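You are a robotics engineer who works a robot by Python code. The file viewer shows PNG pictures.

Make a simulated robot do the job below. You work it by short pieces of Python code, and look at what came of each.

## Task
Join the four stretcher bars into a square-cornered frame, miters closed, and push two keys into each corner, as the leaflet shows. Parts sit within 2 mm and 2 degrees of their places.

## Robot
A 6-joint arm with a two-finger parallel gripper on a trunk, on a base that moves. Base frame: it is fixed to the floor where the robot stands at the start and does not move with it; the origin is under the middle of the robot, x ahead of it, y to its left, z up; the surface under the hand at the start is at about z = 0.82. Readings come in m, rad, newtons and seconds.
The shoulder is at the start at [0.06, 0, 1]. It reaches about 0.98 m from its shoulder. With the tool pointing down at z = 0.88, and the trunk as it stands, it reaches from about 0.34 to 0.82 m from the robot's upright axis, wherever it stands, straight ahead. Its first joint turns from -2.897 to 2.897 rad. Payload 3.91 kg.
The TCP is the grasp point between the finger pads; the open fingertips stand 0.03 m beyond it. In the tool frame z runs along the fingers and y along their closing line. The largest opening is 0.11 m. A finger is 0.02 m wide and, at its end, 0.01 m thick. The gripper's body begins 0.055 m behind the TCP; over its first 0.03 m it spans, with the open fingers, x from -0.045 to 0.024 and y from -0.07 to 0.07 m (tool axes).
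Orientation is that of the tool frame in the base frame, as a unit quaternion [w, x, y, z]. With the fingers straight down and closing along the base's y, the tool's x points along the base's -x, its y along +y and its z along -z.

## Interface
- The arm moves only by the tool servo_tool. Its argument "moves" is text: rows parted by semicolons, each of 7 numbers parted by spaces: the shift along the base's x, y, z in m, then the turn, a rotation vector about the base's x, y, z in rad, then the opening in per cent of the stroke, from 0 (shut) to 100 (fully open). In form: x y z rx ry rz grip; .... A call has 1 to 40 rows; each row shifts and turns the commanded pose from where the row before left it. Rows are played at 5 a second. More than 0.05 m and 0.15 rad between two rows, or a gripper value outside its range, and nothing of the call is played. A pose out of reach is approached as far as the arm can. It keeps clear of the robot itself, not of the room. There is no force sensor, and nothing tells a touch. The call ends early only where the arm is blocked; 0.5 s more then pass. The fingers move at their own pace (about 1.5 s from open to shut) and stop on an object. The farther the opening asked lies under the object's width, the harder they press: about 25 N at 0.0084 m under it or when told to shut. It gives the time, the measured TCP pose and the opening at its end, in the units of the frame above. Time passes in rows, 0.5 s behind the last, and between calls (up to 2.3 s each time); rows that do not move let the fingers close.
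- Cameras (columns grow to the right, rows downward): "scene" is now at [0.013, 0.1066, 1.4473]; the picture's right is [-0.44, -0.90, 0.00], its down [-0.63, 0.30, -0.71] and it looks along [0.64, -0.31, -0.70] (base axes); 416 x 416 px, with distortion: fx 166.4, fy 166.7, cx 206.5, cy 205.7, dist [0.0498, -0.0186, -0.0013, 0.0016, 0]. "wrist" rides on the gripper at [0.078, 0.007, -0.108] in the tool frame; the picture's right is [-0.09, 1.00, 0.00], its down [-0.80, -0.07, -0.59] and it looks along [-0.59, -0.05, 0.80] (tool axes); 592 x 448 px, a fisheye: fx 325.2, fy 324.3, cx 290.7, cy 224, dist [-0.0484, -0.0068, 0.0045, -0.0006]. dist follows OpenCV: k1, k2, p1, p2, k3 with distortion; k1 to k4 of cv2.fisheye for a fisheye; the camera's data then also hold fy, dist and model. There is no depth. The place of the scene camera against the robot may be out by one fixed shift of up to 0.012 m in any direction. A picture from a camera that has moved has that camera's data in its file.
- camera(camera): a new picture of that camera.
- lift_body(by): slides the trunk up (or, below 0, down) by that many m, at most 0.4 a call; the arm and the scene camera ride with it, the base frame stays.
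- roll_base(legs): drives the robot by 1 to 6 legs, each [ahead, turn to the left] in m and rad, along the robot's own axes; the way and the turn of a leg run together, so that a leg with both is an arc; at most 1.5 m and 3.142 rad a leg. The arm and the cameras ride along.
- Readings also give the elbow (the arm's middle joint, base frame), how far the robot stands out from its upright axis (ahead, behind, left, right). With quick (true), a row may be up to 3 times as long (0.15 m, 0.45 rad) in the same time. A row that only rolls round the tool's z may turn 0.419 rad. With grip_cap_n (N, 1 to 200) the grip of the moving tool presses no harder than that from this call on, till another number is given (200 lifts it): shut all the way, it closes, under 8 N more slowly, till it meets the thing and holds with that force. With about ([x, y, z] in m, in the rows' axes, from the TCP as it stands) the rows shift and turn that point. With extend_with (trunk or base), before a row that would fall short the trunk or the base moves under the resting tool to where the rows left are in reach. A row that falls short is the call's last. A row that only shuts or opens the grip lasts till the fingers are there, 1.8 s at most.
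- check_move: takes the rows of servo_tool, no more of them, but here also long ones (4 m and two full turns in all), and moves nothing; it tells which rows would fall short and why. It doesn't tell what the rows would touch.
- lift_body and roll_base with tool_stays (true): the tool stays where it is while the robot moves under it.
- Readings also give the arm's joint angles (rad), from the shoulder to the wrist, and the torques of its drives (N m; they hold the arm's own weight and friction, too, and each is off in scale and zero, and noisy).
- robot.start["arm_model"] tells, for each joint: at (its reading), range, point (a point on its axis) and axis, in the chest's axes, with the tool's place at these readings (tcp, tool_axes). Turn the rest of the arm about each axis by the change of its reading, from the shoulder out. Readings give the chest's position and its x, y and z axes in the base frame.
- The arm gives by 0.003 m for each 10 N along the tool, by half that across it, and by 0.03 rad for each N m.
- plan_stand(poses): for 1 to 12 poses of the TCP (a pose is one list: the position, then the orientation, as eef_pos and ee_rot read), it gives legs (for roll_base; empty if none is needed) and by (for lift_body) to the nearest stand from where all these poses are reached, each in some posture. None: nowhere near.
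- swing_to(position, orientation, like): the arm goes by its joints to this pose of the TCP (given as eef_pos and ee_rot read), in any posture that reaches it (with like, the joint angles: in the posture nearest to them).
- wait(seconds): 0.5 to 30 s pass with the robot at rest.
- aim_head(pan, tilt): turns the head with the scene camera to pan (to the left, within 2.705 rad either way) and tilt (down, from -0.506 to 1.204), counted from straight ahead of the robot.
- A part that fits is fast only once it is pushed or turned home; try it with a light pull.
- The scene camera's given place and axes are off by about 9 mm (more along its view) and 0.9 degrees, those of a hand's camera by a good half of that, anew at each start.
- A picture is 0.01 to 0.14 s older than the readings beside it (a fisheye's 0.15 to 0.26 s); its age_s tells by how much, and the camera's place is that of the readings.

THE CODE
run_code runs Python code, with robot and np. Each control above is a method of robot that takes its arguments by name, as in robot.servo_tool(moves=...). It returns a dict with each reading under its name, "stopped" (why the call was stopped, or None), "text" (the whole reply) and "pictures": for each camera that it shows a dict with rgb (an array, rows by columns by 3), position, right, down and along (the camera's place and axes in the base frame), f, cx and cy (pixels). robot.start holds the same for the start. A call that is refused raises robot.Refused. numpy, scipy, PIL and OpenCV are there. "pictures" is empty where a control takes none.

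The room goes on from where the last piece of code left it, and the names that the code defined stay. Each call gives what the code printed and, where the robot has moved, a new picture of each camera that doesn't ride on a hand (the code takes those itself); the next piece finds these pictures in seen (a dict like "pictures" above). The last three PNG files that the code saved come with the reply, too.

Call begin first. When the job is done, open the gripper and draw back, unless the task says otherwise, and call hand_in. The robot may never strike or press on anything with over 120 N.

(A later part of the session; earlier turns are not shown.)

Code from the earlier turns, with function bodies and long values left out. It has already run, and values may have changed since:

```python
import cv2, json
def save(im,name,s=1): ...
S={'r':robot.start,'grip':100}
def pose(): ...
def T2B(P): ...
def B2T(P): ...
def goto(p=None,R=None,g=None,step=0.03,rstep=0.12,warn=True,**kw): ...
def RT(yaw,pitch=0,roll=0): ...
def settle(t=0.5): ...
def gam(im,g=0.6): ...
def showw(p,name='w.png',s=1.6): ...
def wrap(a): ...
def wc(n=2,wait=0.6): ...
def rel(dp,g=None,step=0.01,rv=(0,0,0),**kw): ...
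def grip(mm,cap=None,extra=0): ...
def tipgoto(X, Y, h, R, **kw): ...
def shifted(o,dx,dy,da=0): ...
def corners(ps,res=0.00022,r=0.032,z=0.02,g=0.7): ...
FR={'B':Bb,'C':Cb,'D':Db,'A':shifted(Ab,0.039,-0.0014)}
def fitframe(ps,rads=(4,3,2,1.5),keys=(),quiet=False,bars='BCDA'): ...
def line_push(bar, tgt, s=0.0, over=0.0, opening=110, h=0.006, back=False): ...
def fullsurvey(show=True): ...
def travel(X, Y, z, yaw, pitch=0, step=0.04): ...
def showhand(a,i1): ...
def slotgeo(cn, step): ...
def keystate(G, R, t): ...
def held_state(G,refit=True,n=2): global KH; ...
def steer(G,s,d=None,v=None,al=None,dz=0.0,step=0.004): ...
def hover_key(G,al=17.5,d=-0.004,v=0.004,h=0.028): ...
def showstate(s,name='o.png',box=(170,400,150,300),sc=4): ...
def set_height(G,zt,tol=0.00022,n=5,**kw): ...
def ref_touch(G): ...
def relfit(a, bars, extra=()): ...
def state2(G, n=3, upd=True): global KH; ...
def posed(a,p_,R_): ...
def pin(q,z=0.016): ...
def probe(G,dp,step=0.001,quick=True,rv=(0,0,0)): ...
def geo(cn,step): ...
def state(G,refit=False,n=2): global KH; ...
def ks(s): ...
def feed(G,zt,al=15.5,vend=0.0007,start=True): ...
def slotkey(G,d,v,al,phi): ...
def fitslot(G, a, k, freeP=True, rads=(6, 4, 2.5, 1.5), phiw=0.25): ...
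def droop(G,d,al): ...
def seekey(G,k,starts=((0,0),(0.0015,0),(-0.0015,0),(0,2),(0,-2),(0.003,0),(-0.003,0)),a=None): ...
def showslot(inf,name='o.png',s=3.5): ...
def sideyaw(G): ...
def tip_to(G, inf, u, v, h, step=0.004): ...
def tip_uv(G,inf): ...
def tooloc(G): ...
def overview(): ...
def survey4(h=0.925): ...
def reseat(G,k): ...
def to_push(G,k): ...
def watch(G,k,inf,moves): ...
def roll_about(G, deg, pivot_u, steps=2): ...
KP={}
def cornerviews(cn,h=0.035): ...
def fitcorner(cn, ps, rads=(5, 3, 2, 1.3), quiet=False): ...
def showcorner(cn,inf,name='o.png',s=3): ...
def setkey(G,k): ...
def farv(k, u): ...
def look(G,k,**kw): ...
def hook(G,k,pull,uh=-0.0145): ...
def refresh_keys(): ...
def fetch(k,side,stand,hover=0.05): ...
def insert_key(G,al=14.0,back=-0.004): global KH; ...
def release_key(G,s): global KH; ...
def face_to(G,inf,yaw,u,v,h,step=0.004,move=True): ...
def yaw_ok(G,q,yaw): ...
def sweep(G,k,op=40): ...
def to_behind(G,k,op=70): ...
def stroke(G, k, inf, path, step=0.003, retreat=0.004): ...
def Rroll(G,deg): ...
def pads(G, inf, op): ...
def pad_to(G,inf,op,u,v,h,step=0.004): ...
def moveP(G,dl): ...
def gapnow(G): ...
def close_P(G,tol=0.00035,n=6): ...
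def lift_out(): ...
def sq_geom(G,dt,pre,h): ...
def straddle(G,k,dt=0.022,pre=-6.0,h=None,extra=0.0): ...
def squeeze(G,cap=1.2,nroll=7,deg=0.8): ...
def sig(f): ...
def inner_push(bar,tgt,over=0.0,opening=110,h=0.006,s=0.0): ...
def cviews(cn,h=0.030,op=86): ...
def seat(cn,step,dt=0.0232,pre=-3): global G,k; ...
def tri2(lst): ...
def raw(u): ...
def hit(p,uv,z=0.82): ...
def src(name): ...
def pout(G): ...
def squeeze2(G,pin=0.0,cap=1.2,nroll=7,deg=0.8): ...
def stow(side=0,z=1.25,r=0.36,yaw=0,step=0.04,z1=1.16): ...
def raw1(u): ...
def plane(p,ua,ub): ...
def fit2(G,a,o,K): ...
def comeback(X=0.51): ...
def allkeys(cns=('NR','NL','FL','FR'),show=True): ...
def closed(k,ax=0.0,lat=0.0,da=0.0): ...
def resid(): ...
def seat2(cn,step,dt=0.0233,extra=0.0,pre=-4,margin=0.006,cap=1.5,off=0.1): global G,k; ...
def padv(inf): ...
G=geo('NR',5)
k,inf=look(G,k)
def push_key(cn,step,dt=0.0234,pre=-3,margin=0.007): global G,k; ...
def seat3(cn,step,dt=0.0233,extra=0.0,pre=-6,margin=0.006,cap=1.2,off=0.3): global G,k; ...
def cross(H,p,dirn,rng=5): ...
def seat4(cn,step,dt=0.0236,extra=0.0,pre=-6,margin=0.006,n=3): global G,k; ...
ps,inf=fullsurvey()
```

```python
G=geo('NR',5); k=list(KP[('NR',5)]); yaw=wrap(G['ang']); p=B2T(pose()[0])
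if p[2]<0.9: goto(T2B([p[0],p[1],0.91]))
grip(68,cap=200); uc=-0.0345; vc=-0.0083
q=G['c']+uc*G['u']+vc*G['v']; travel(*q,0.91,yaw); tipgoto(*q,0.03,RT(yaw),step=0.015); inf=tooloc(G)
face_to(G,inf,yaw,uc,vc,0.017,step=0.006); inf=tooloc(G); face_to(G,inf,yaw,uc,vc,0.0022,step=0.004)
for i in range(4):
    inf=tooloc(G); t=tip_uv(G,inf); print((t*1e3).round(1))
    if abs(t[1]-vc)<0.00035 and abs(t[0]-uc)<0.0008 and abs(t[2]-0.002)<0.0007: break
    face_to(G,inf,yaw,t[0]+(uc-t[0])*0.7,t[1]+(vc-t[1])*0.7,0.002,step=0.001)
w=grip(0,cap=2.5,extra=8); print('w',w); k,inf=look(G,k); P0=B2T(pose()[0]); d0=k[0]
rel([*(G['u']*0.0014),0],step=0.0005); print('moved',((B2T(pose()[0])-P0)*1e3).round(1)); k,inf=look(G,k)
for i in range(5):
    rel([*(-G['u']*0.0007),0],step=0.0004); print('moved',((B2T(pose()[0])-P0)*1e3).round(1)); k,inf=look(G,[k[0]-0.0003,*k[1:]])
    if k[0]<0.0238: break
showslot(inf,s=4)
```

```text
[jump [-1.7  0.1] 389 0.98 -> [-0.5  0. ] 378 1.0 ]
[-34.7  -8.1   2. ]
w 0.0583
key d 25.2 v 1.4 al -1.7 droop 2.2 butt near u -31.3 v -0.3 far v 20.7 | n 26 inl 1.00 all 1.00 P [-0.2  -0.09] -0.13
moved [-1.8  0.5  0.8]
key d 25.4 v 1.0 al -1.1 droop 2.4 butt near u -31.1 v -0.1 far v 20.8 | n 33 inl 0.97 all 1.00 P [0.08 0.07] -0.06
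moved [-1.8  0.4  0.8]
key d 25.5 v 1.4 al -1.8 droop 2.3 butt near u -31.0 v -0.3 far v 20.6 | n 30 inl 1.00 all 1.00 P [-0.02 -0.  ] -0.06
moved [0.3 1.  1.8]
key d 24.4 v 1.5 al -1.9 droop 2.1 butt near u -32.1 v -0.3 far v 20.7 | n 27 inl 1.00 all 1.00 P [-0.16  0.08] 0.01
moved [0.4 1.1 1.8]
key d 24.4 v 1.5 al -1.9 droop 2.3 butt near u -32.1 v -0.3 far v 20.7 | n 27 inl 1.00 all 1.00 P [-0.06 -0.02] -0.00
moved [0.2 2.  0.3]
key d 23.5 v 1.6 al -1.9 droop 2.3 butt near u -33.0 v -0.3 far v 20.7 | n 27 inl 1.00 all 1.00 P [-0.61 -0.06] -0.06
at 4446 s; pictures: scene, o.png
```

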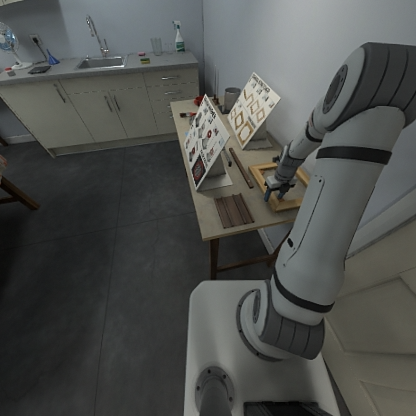

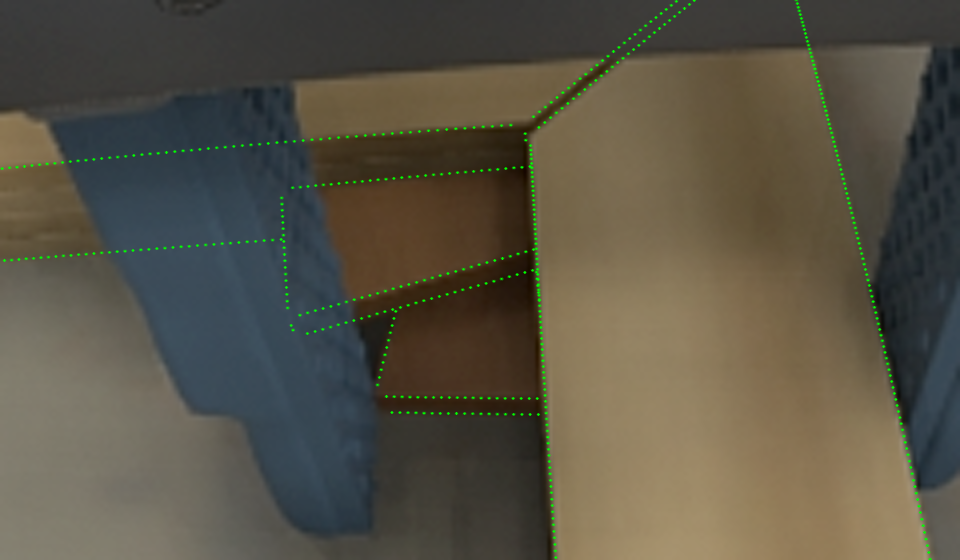

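```python
grip(66,cap=200); k,inf=look(G,k); lift_out(); FR['A']=shifted(FR['A'],0,0.0018); refresh_keys()
ps=survey4(); inf=fitframe(ps,(4,2.5),(),True); inf=fitframe(ps,(2,1.5)); save(corners(ps),'o.png'); resid()
```

```text
key d 22.8 v 1.2 al -1.2 droop 2.5 butt near u -33.6 v 0.0 far v 21.0 | n 36 inl 1.00 all 1.00 P [-0.19  0.15] 0.09
n 2097 med 0.07 inl 0.97 B [ 0.9089 -0.4815 89.9724] {'C': [0.33, -1.02, -0.14], 'D': [0.22, -1.43, 0.16], 'A': [-0.9, -0.71, 0.13]} gaps {'FL': 0.29, 'NL': 0.39, 'NR': 1.98, 'FR': 0.16} ax {'B': [0.5, -0.6], 'C': [-0.2, 0.2], 'D': [-0.1, 0.3], 'A': [-0.3, 0.2]}
{'C': [-0.32, -1.12, -0.14], 'D': [0.67, -0.93, 0.13], 'A': [-0.9, -0.41, 0.13]}
at 4466 s; pictures: scene, o.png
```

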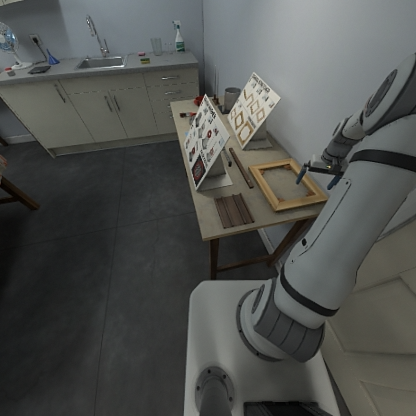

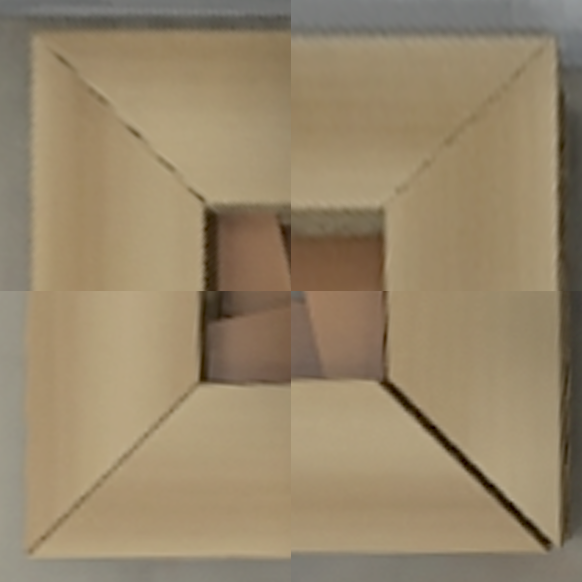

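```python
refresh_keys(); line_push('C',closed('C'),0.0,-0.0004,110); FR['C']=closed('C'); FR['A']=closed('A',0,-0.3); refresh_keys()
line_push('D',closed('D'),0.0,-0.0001,110); FR['D']=closed('D'); refresh_keys()
ps,inf=fullsurvey(); resid(); refresh_keys(); allkeys()
```

```text
push C from -3.24 da 0.05 n 217 F [-0.4 -1.  -0.2]
push D from -2.76 da -0.0 n 242 F [-0.1 -0.   0.4]
n 3027 med 0.09 inl 0.99 B [ 0.9088 -0.4812 90.0454] {'C': [0.51, -0.18, -0.12], 'D': [-0.29, -0.35, -0.01], 'A': [-0.54, -0.65, 0.07]} gaps {'FL': 0.16, 'NL': 0.22, 'NR': 0.74, 'FR': 0.09} ax {'B': [0.5, -0.5], 'C': [0.3, -0.3], 'D': [0.0, -0.0], 'A': [-0.1, 0.1]}
{'C': [-0.14, -0.28, -0.12], 'D': [0.16, 0.15, -0.04], 'A': [-0.54, -0.35, 0.07]}
('NR', 4) out 33.3 (d 23.1) v 0.7/1.2 al 0.5 droop 2.0 n 97 inl 0.97 sd [0.13 0.23 0.31 0.44] bars [-0.06 -0.11  0.5  -0.01]
('NR', 5) out 34.1 (d 22.4) v 0.1/0.0 al -0.0 droop 2.2 n 69 inl 0.99 sd [0.15 0.5  0.58 0.49] bars [-0.06 -0.11  0.5  -0.01]
('NL', 4) out 33.3 (d 23.1) v 0.2/0.1 al -0.1 droop 1.6 n 63 inl 1.00 sd [0.17 0.59 0.69 0.5 ] bars [ 0.28 -0.02  0.09  0.02]
('NL', 5) out 33.1 (d 23.4) v 0.9/0.6 al -0.3 droop 1.6 n 100 inl 1.00 sd [0.12 0.2  0.27 0.41] bars [ 0.28 -0.02  0.09  0.02]
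('FL', 4) out 33.4 (d 23.1) v 0.3/0.1 al -0.3 droop 1.8 n 97 inl 1.00 sd [0.13 0.22 0.3  0.42] bars [-0.07  0.01  0.17  0.03]
('FL', 5) out 32.5 (d 24.0) v 0.6/0.3 al -0.4 droop 1.7 n 64 inl 0.97 sd [0.2  0.61 0.72 0.53] bars [-0.07  0.01  0.17  0.03]
('FR', 4) out 32.9 (d 23.6) v 0.6/-0.1 al -0.6 droop 1.8 n 68 inl 0.99 sd [0.2  0.6  0.7  0.54] bars [-0.16 -0.03  0.19  0.05]
('FR', 5) out 33.2 (d 23.3) v 0.5/-0.0 al -0.5 droop 1.4 n 97 inl 0.98 sd [0.15 0.27 0.37 0.47] bars [-0.16 -0.03  0.19  0.05]
at 4562 s; pictures: scene, o.png, c.png
```

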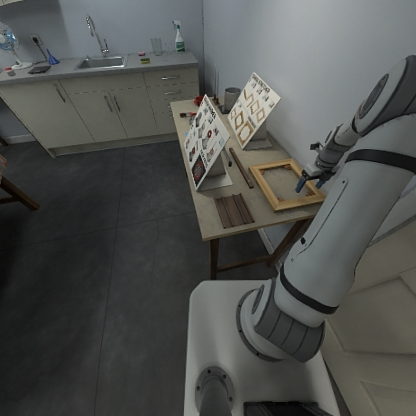

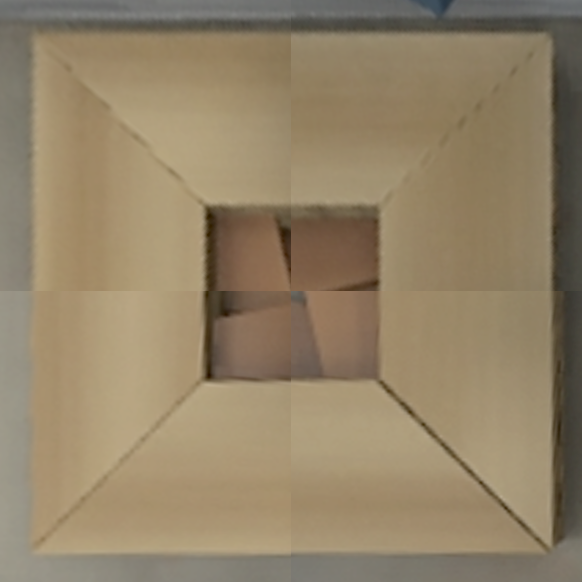

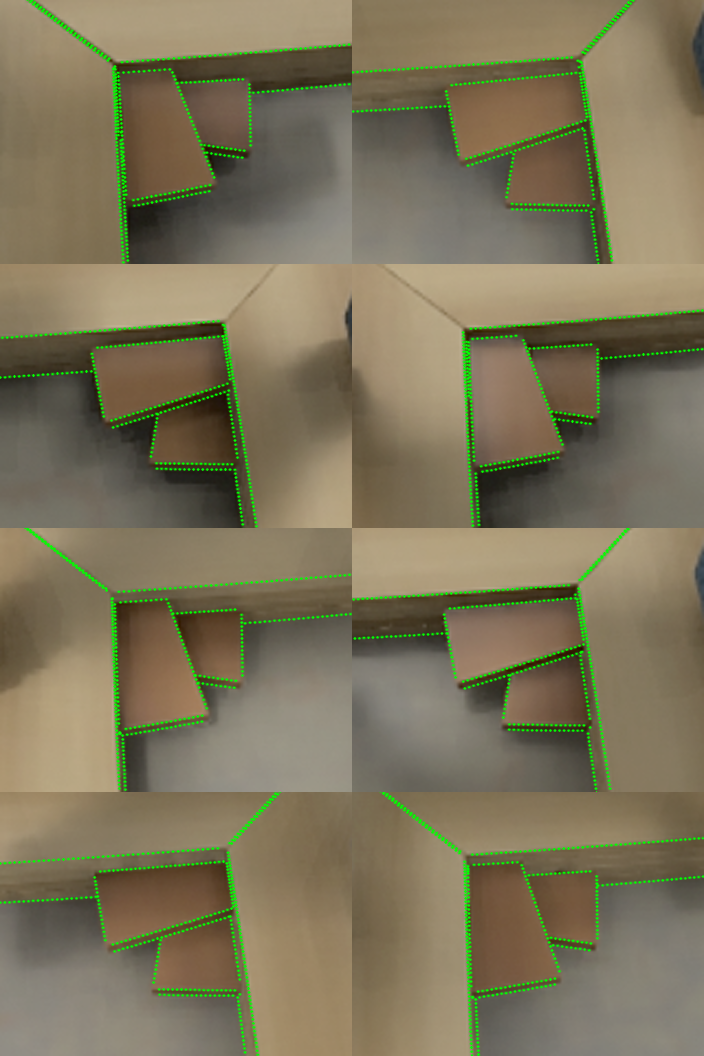

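```python
refresh_keys(); seat4('NL',5,extra=-0.0006,n=1)
ps=survey4(); inf=fitframe(ps,(4,2.5),(),True); inf=fitframe(ps,(2,1.5)); resid(); refresh_keys()
seat4('NR',5,dt=0.0235,extra=-0.0003,n=2)
ps,inf=fullsurvey(); resid(); refresh_keys(); allkeys(('NR','NL'))
```

```text
key d 23.4 v 1.0 al -0.5 droop 2.6 butt near u -33.1 v 0.5 far v 21.4 | n 60 inl 1.00 all 0.97 P [ 0.44 -0.02] 179.90
key d 23.5 v 1.1 al -0.8 droop 3.0 butt near u -33.0 v 0.3 far v 21.3 | n 57 inl 1.00 all 1.00 P [-0.01  0.  ] 179.99
pads [array([-36.3,  12.4,   2.5]), array([41.5, 12.3, 10.9])] uc 2.9/2.9 wt 71.4
  cmd 72.2 w 71.7 (final 71.4)
key d 23.7 v 1.1 al -0.7 droop 3.0 butt near u -32.8 v 0.5 far v 21.4 | n 47 inl 1.00 all 1.00 P [0.03 0.03] 180.20
gap 0.14
n 2100 med 0.07 inl 0.97 B [ 0.9088 -0.481  90.0088] {'C': [0.84, 0.35, 0.03], 'D': [-0.39, -0.39, 0.07], 'A': [0.2, -1.0, 0.08]} gaps {'FL': 0.18, 'NL': 0.15, 'NR': 0.4, 'FR': 0.11} ax {'B': [0.4, -0.6], 'C': [0.3, -0.1], 'D': [-0.0, 0.0], 'A': [-0.1, 0.1]}
{'C': [0.19, 0.25, 0.03], 'D': [0.06, 0.11, 0.04], 'A': [0.2, -0.7, 0.08]}
key d 22.2 v -0.0 al -0.0 droop 3.0 butt near u -34.2 v -0.0 far v 20.9 | n 29 inl 1.00 all 1.00 P [-0.53 -0.02] 0.06
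key d 22.3 v 0.1 al -0.1 droop 2.3 butt near u -34.1 v 0.1 far v 21.0 | n 21 inl 1.00 all 1.00 P [ 0.24 -0.05] -0.01
pads [array([-36.1,  12.2,   1.4]), array([43.9, 11.9, 10.1])] uc 3.0/3.0 wt 72.0
  cmd 72.8 w 72.4 (final 72.0)
key d 23.3 v 0.7 al -0.9 droop 2.7 butt near u -33.1 v -0.2 far v 20.7 | n 17 inl 1.00 all 1.00 P [-0.51  0.23] 0.14
gap 0.97
n 3035 med 0.08 inl 0.99 B [ 0.9087 -0.4811 90.0154] {'C': [0.7, 0.28, 0.07], 'D': [-0.23, -0.86, 0.13], 'A': [0.14, -0.71, 0.05]} gaps {'FL': 0.16, 'NL': 0.16, 'NR': 0.93, 'FR': 0.14} ax {'B': [0.7, -0.7], 'C': [0.4, -0.4], 'D': [0.0, 0.0], 'A': [-0.0, -0.0]}
{'C': [0.05, 0.18, 0.07], 'D': [0.22, -0.36, 0.1], 'A': [0.14, -0.41, 0.05]}
('NR', 4) out 33.4 (d 23.1) v 0.8/0.7 al -0.1 droop 1.9 n 96 inl 0.98 sd [0.12 0.23 0.31 0.42] bars [-0.22 -0.09 -0.21  0.01]
('NR', 5) out 33.5 (d 23.0) v 0.1/0.1 al -0.0 droop 1.9 n 66 inl 0.98 sd [0.19 0.56 0.65 0.51] bars [-0.22 -0.09 -0.21  0.01]
('NL', 4) out 33.2 (d 23.3) v 0.5/-0.0 al -0.5 droop 1.7 n 62 inl 1.00 sd [0.18 0.68 0.78 0.55] bars [-0.07  0.06  0.19  0.08]
('NL', 5) out 33.0 (d 23.5) v 0.8/0.8 al 0.0 droop 1.6 n 100 inl 0.98 sd [0.12 0.21 0.28 0.42] bars [-0.07  0.06  0.19  0.08]
at 4667 s; pictures: scene, w0.png, o.png, c.png
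```

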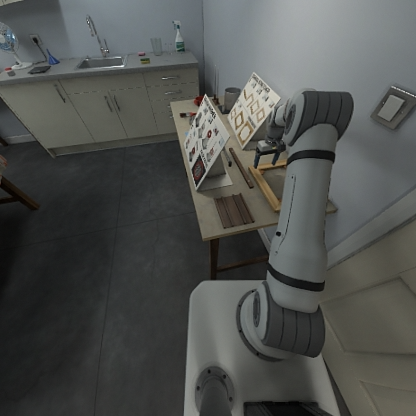

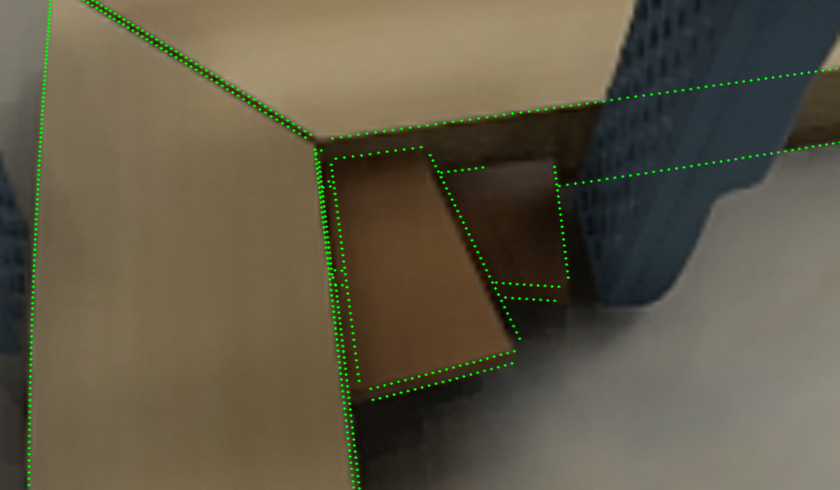

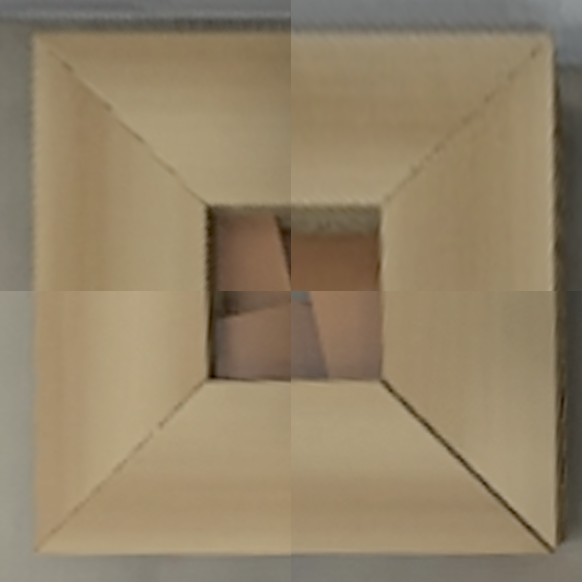

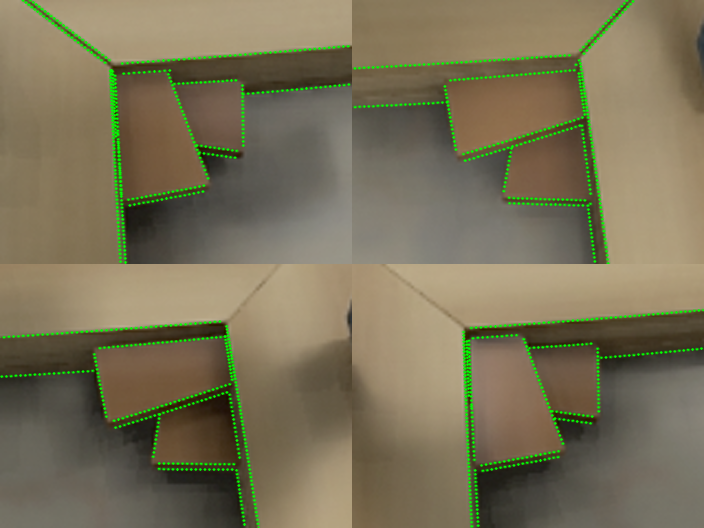

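```python
refresh_keys(); seat4('NR',5,dt=0.0238,extra=-0.0009,n=1)
ps=survey4(); inf=fitframe(ps,(4,2.5),(),True); inf=fitframe(ps,(2,1.5)); resid(); refresh_keys()
```

```text
key d 23.1 v -0.0 al -0.1 droop 2.6 butt near u -33.3 v -0.1 far v 20.8 | n 26 inl 1.00 all 1.00 P [ 0.29 -0.09] 0.05
key d 22.9 v -0.1 al 0.1 droop 2.4 butt near u -33.5 v 0.0 far v 20.9 | n 22 inl 1.00 all 1.00 P [ 0.02 -0.01] 0.15
pads [array([-36.3,  12.2,   1.8]), array([42. , 12.1,  9.9])] uc 2.6/2.6 wt 71.7
  cmd 72.5 w 72.5 (final 71.7)
key d 23.4 v 0.3 al -0.4 droop 2.7 butt near u -33.1 v -0.2 far v 20.8 | n 18 inl 1.00 all 1.00 P [-0.66  0.17] 0.05
gap 0.88
n 2152 med 0.07 inl 0.96 B [ 0.9092 -0.4806 90.055 ] {'C': [0.87, 0.45, 0.07], 'D': [-0.31, -0.8, 0.12], 'A': [0.28, -0.94, 0.04]} gaps {'FL': 0.14, 'NL': 0.16, 'NR': 0.85, 'FR': 0.14} ax {'B': [0.6, -0.8], 'C': [0.4, -0.3], 'D': [-0.0, 0.0], 'A': [-0.0, 0.0]}
{'C': [0.22, 0.35, 0.07], 'D': [0.14, -0.3, 0.09], 'A': [0.28, -0.64, 0.04]}
at 4699 s; pictures: scene, w0.png
```

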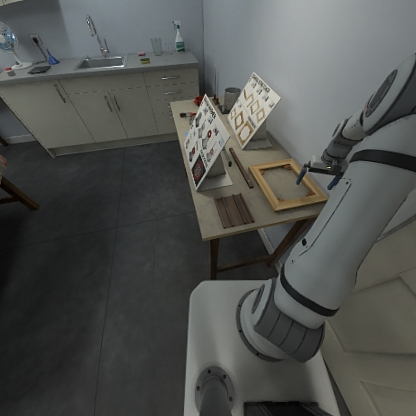

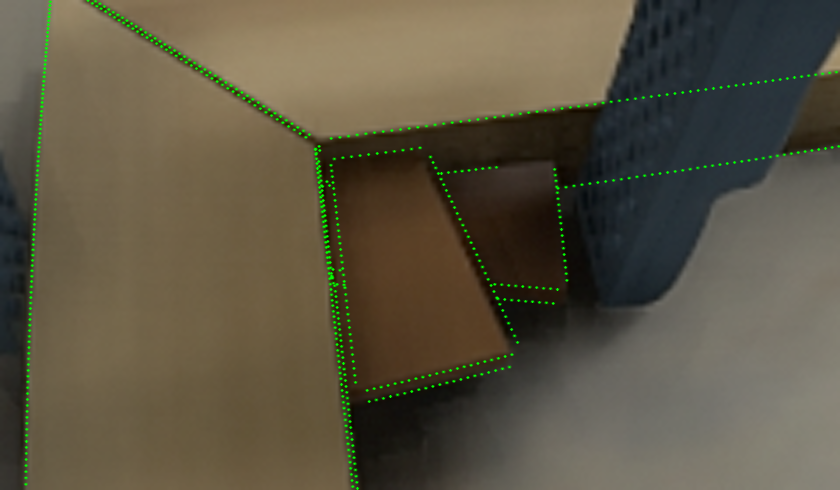

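```python
line_push('D',closed('D'),0.0,0.0000,110); FR['D']=closed('D'); refresh_keys()
line_push('A',closed('A'),0.030,0.0,14); refresh_keys()
ps,inf=fullsurvey(); resid(); refresh_keys(); allkeys()
```

```text
push D from -2.89 da 0.0 n 213 F [ 0.   0.8 -0.2]
push A from -2.62 da 0.31 n 354 F [ 0.4  0.1 -0.3]
n 3058 med 0.09 inl 0.99 B [ 0.9095 -0.4808 90.082 ] {'C': [0.73, -0.07, -0.05], 'D': [-0.26, -1.0, 0.14], 'A': [0.24, -0.15, 0.18]} gaps {'FL': 0.16, 'NL': 0.18, 'NR': 0.16, 'FR': 0.13} ax {'B': [0.7, -0.9], 'C': [0.3, -0.3], 'D': [-0.1, 0.1], 'A': [-0.2, 0.2]}
{'C': [0.08, -0.17, -0.05], 'D': [0.19, -0.5, 0.11], 'A': [0.24, 0.15, 0.18]}
('NR', 4) out 33.4 (d 23.1) v 1.1/0.6 al -0.5 droop 1.6 n 94 inl 1.00 sd [0.13 0.23 0.31 0.45] bars [-0.01 -0.07  0.33  0.  ]
('NR', 5) out 33.6 (d 22.9) v 0.2/-0.0 al -0.3 droop 1.7 n 67 inl 0.97 sd [0.18 0.6  0.7  0.51] bars [-0.01 -0.07  0.33  0.  ]
('NL', 4) out 33.3 (d 23.2) v 0.9/0.3 al -0.6 droop 1.8 n 63 inl 0.97 sd [0.15 0.55 0.65 0.49] bars [0.09 0.02 0.36 0.06]
('NL', 5) out 33.1 (d 23.4) v 0.5/0.3 al -0.2 droop 1.6 n 90 inl 1.00 sd [0.12 0.22 0.3  0.43] bars [0.09 0.02 0.36 0.06]
('FL', 4) out 33.5 (d 23.0) v 0.2/0.2 al -0.1 droop 1.8 n 95 inl 0.99 sd [0.13 0.22 0.3  0.43] bars [ 0.34 -0.02  0.45  0.01]
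('FL', 5) out 32.8 (d 23.7) v -0.1/0.3 al 0.4 droop 1.4 n 63 inl 0.94 sd [0.21 0.62 0.73 0.52] bars [ 0.34 -0.02  0.45  0.01]
('FR', 4) out 33.1 (d 23.4) v 0.8/0.5 al -0.3 droop 2.0 n 69 inl 0.94 sd [0.18 0.6  0.69 0.5 ] bars [0.02 0.01 0.53 0.11]
('FR', 5) out 33.5 (d 23.0) v 0.4/0.1 al -0.2 droop 1.5 n 99 inl 0.99 sd [0.14 0.27 0.36 0.46] bars [0.02 0.01 0.53 0.11]
at 4793 s; pictures: scene, o.png, c.png
```

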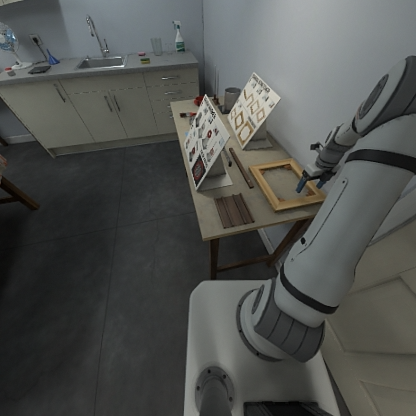

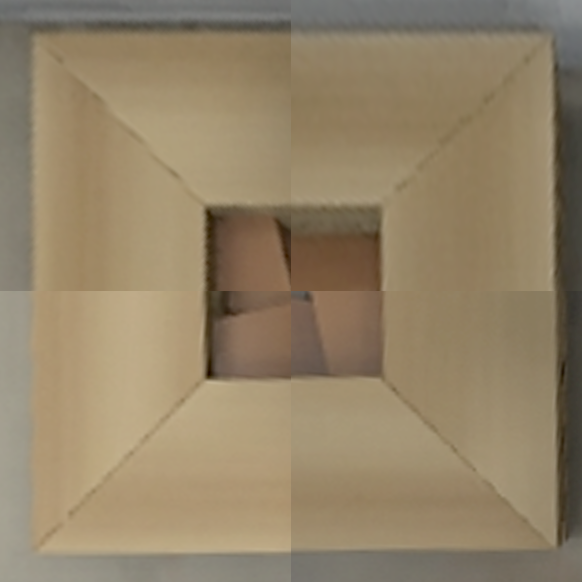

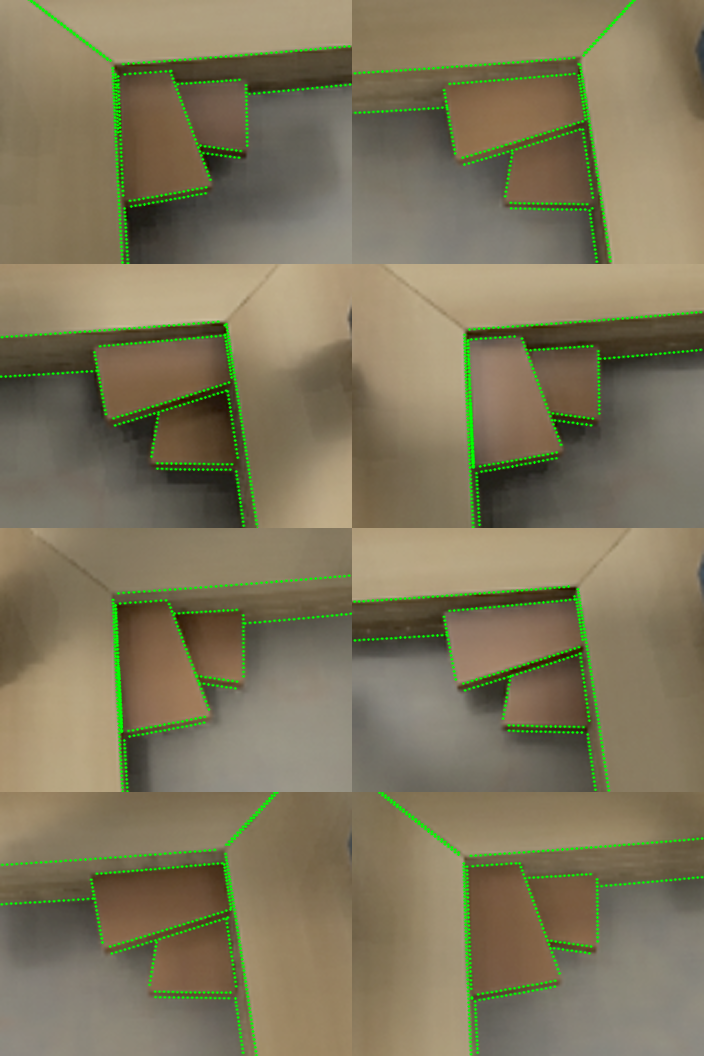

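```python
p=B2T(pose()[0]); goto(T2B([0.78,p[1],0.95])); settle(30); settle(30)
ps,inf=fullsurvey(); resid(); refresh_keys(); allkeys(show=False)
p=B2T(pose()[0]); goto(T2B([0.78,p[1],0.95])); travel(0.765,-0.485,1.06,0,-5); grip(110,cap=200); a=wc(3); showw(a)
B_,A_,C_,D_=[FR[x] for x in 'BACD']; print('corner angles',[round(abs(wrap(x[3]-y[3])),2) for x,y in ((B_,C_),(C_,A_),(A_,D_),(D_,B_))])
```

```text
n 3294 med 0.09 inl 0.99 B [ 0.9093 -0.4808 90.0802] {'C': [0.77, 0.09, -0.0], 'D': [-0.23, -1.01, 0.15], 'A': [0.41, -0.08, 0.18]} gaps {'FL': 0.14, 'NL': 0.19, 'NR': 0.17, 'FR': 0.13} ax {'B': [0.9, -0.8], 'C': [0.4, -0.3], 'D': [-0.0, -0.0], 'A': [-0.1, 0.1]}
{'C': [0.12, -0.01, -0.0], 'D': [0.22, -0.51, 0.12], 'A': [0.41, 0.22, 0.18]}
('NR', 4) out 33.4 (d 23.1) v 1.1/0.5 al -0.6 droop 1.8 n 93 inl 0.99 sd [0.13 0.24 0.32 0.46] bars [ 0.02 -0.06  0.25  0.03]
('NR', 5) out 33.6 (d 22.9) v 0.4/-0.1 al -0.4 droop 1.6 n 67 inl 1.00 sd [0.16 0.56 0.64 0.51] bars [ 0.02 -0.06  0.25  0.03]
('NL', 4) out 33.6 (d 22.9) v -0.2/0.5 al 0.6 droop 1.4 n 65 inl 0.92 sd [0.16 0.56 0.64 0.47] bars [-0.42  0.02  0.06  0.06]
('NL', 5) out 33.1 (d 23.4) v 0.5/0.2 al -0.3 droop 1.6 n 94 inl 1.00 sd [0.13 0.22 0.29 0.43] bars [-0.42  0.02  0.06  0.06]
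('FL', 4) out 33.5 (d 22.9) v 0.2/0.2 al 0.0 droop 1.8 n 93 inl 0.98 sd [0.13 0.22 0.3  0.43] bars [-0.05  0.01 -0.11 -0.01]
('FL', 5) out 32.9 (d 23.6) v -0.2/0.4 al 0.5 droop 1.5 n 64 inl 0.94 sd [0.19 0.56 0.67 0.52] bars [-0.05  0.01 -0.11 -0.01]
('FR', 4) out 33.3 (d 23.2) v 0.2/0.7 al 0.4 droop 1.5 n 70 inl 0.89 sd [0.18 0.56 0.66 0.51] bars [-0.37 -0.01  0.15  0.08]
('FR', 5) out 33.5 (d 23.0) v 0.3/0.2 al -0.1 droop 1.1 n 100 inl 0.99 sd [0.14 0.26 0.35 0.46] bars [-0.37 -0.01  0.15  0.08]
corner angles [90.0, 90.18, 89.97, 89.85]
at 4932 s; pictures: scene, o.png, c.png, w.png
```

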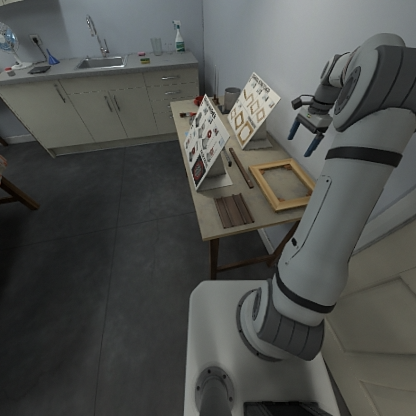

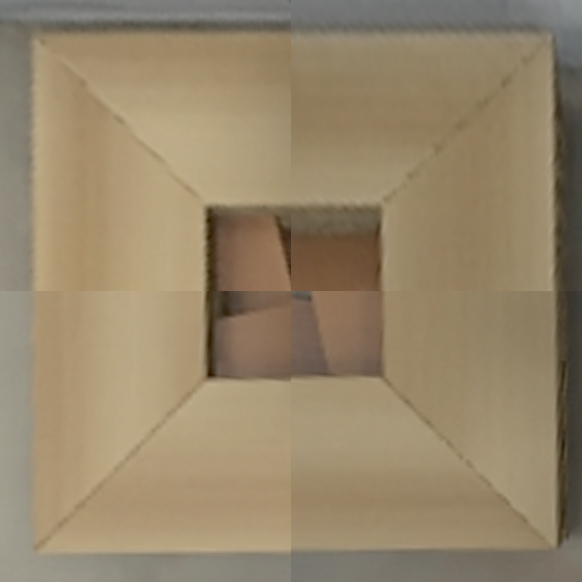

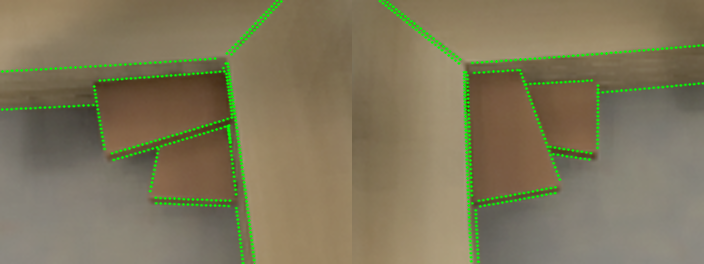

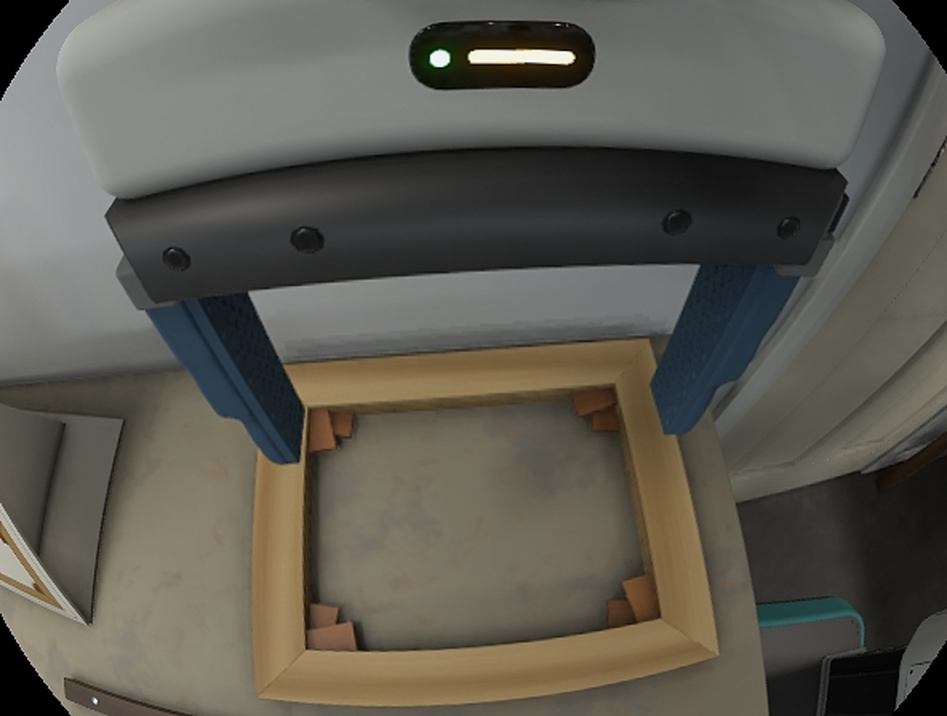

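```python
stow(); print(S['r']['opening'],B2T(pose()[0]))
sc=robot.camera(camera='scene')['pictures']['scene']; save(cv2.resize(gam(sc['rgb'][50:260,140:350],0.75),None,fx=4.5,fy=4.5,interpolation=cv2.INTER_CUBIC),'o.png')
```

```text
0.11 [ 0.5141 -0.6831  1.2517]
at 4938 s; pictures: scene, o.png
```

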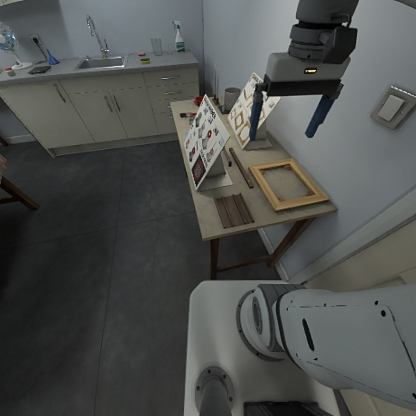

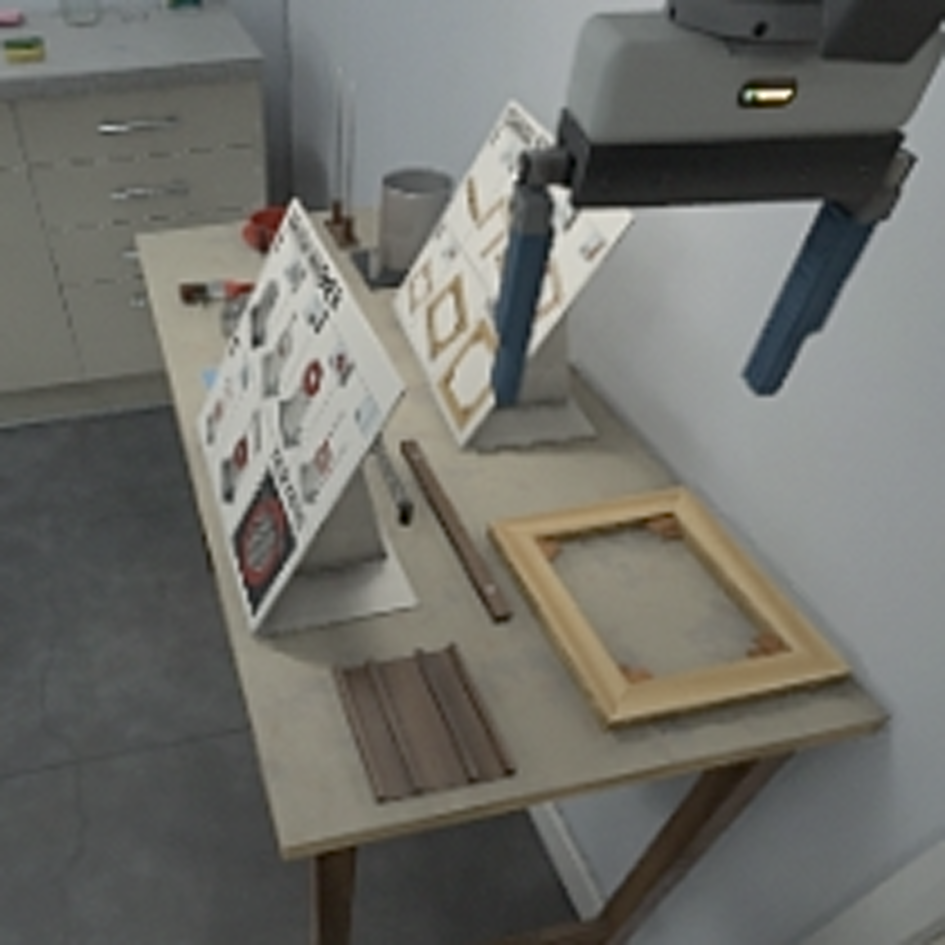

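Request:
hand_in()

```text
Handed in.
```

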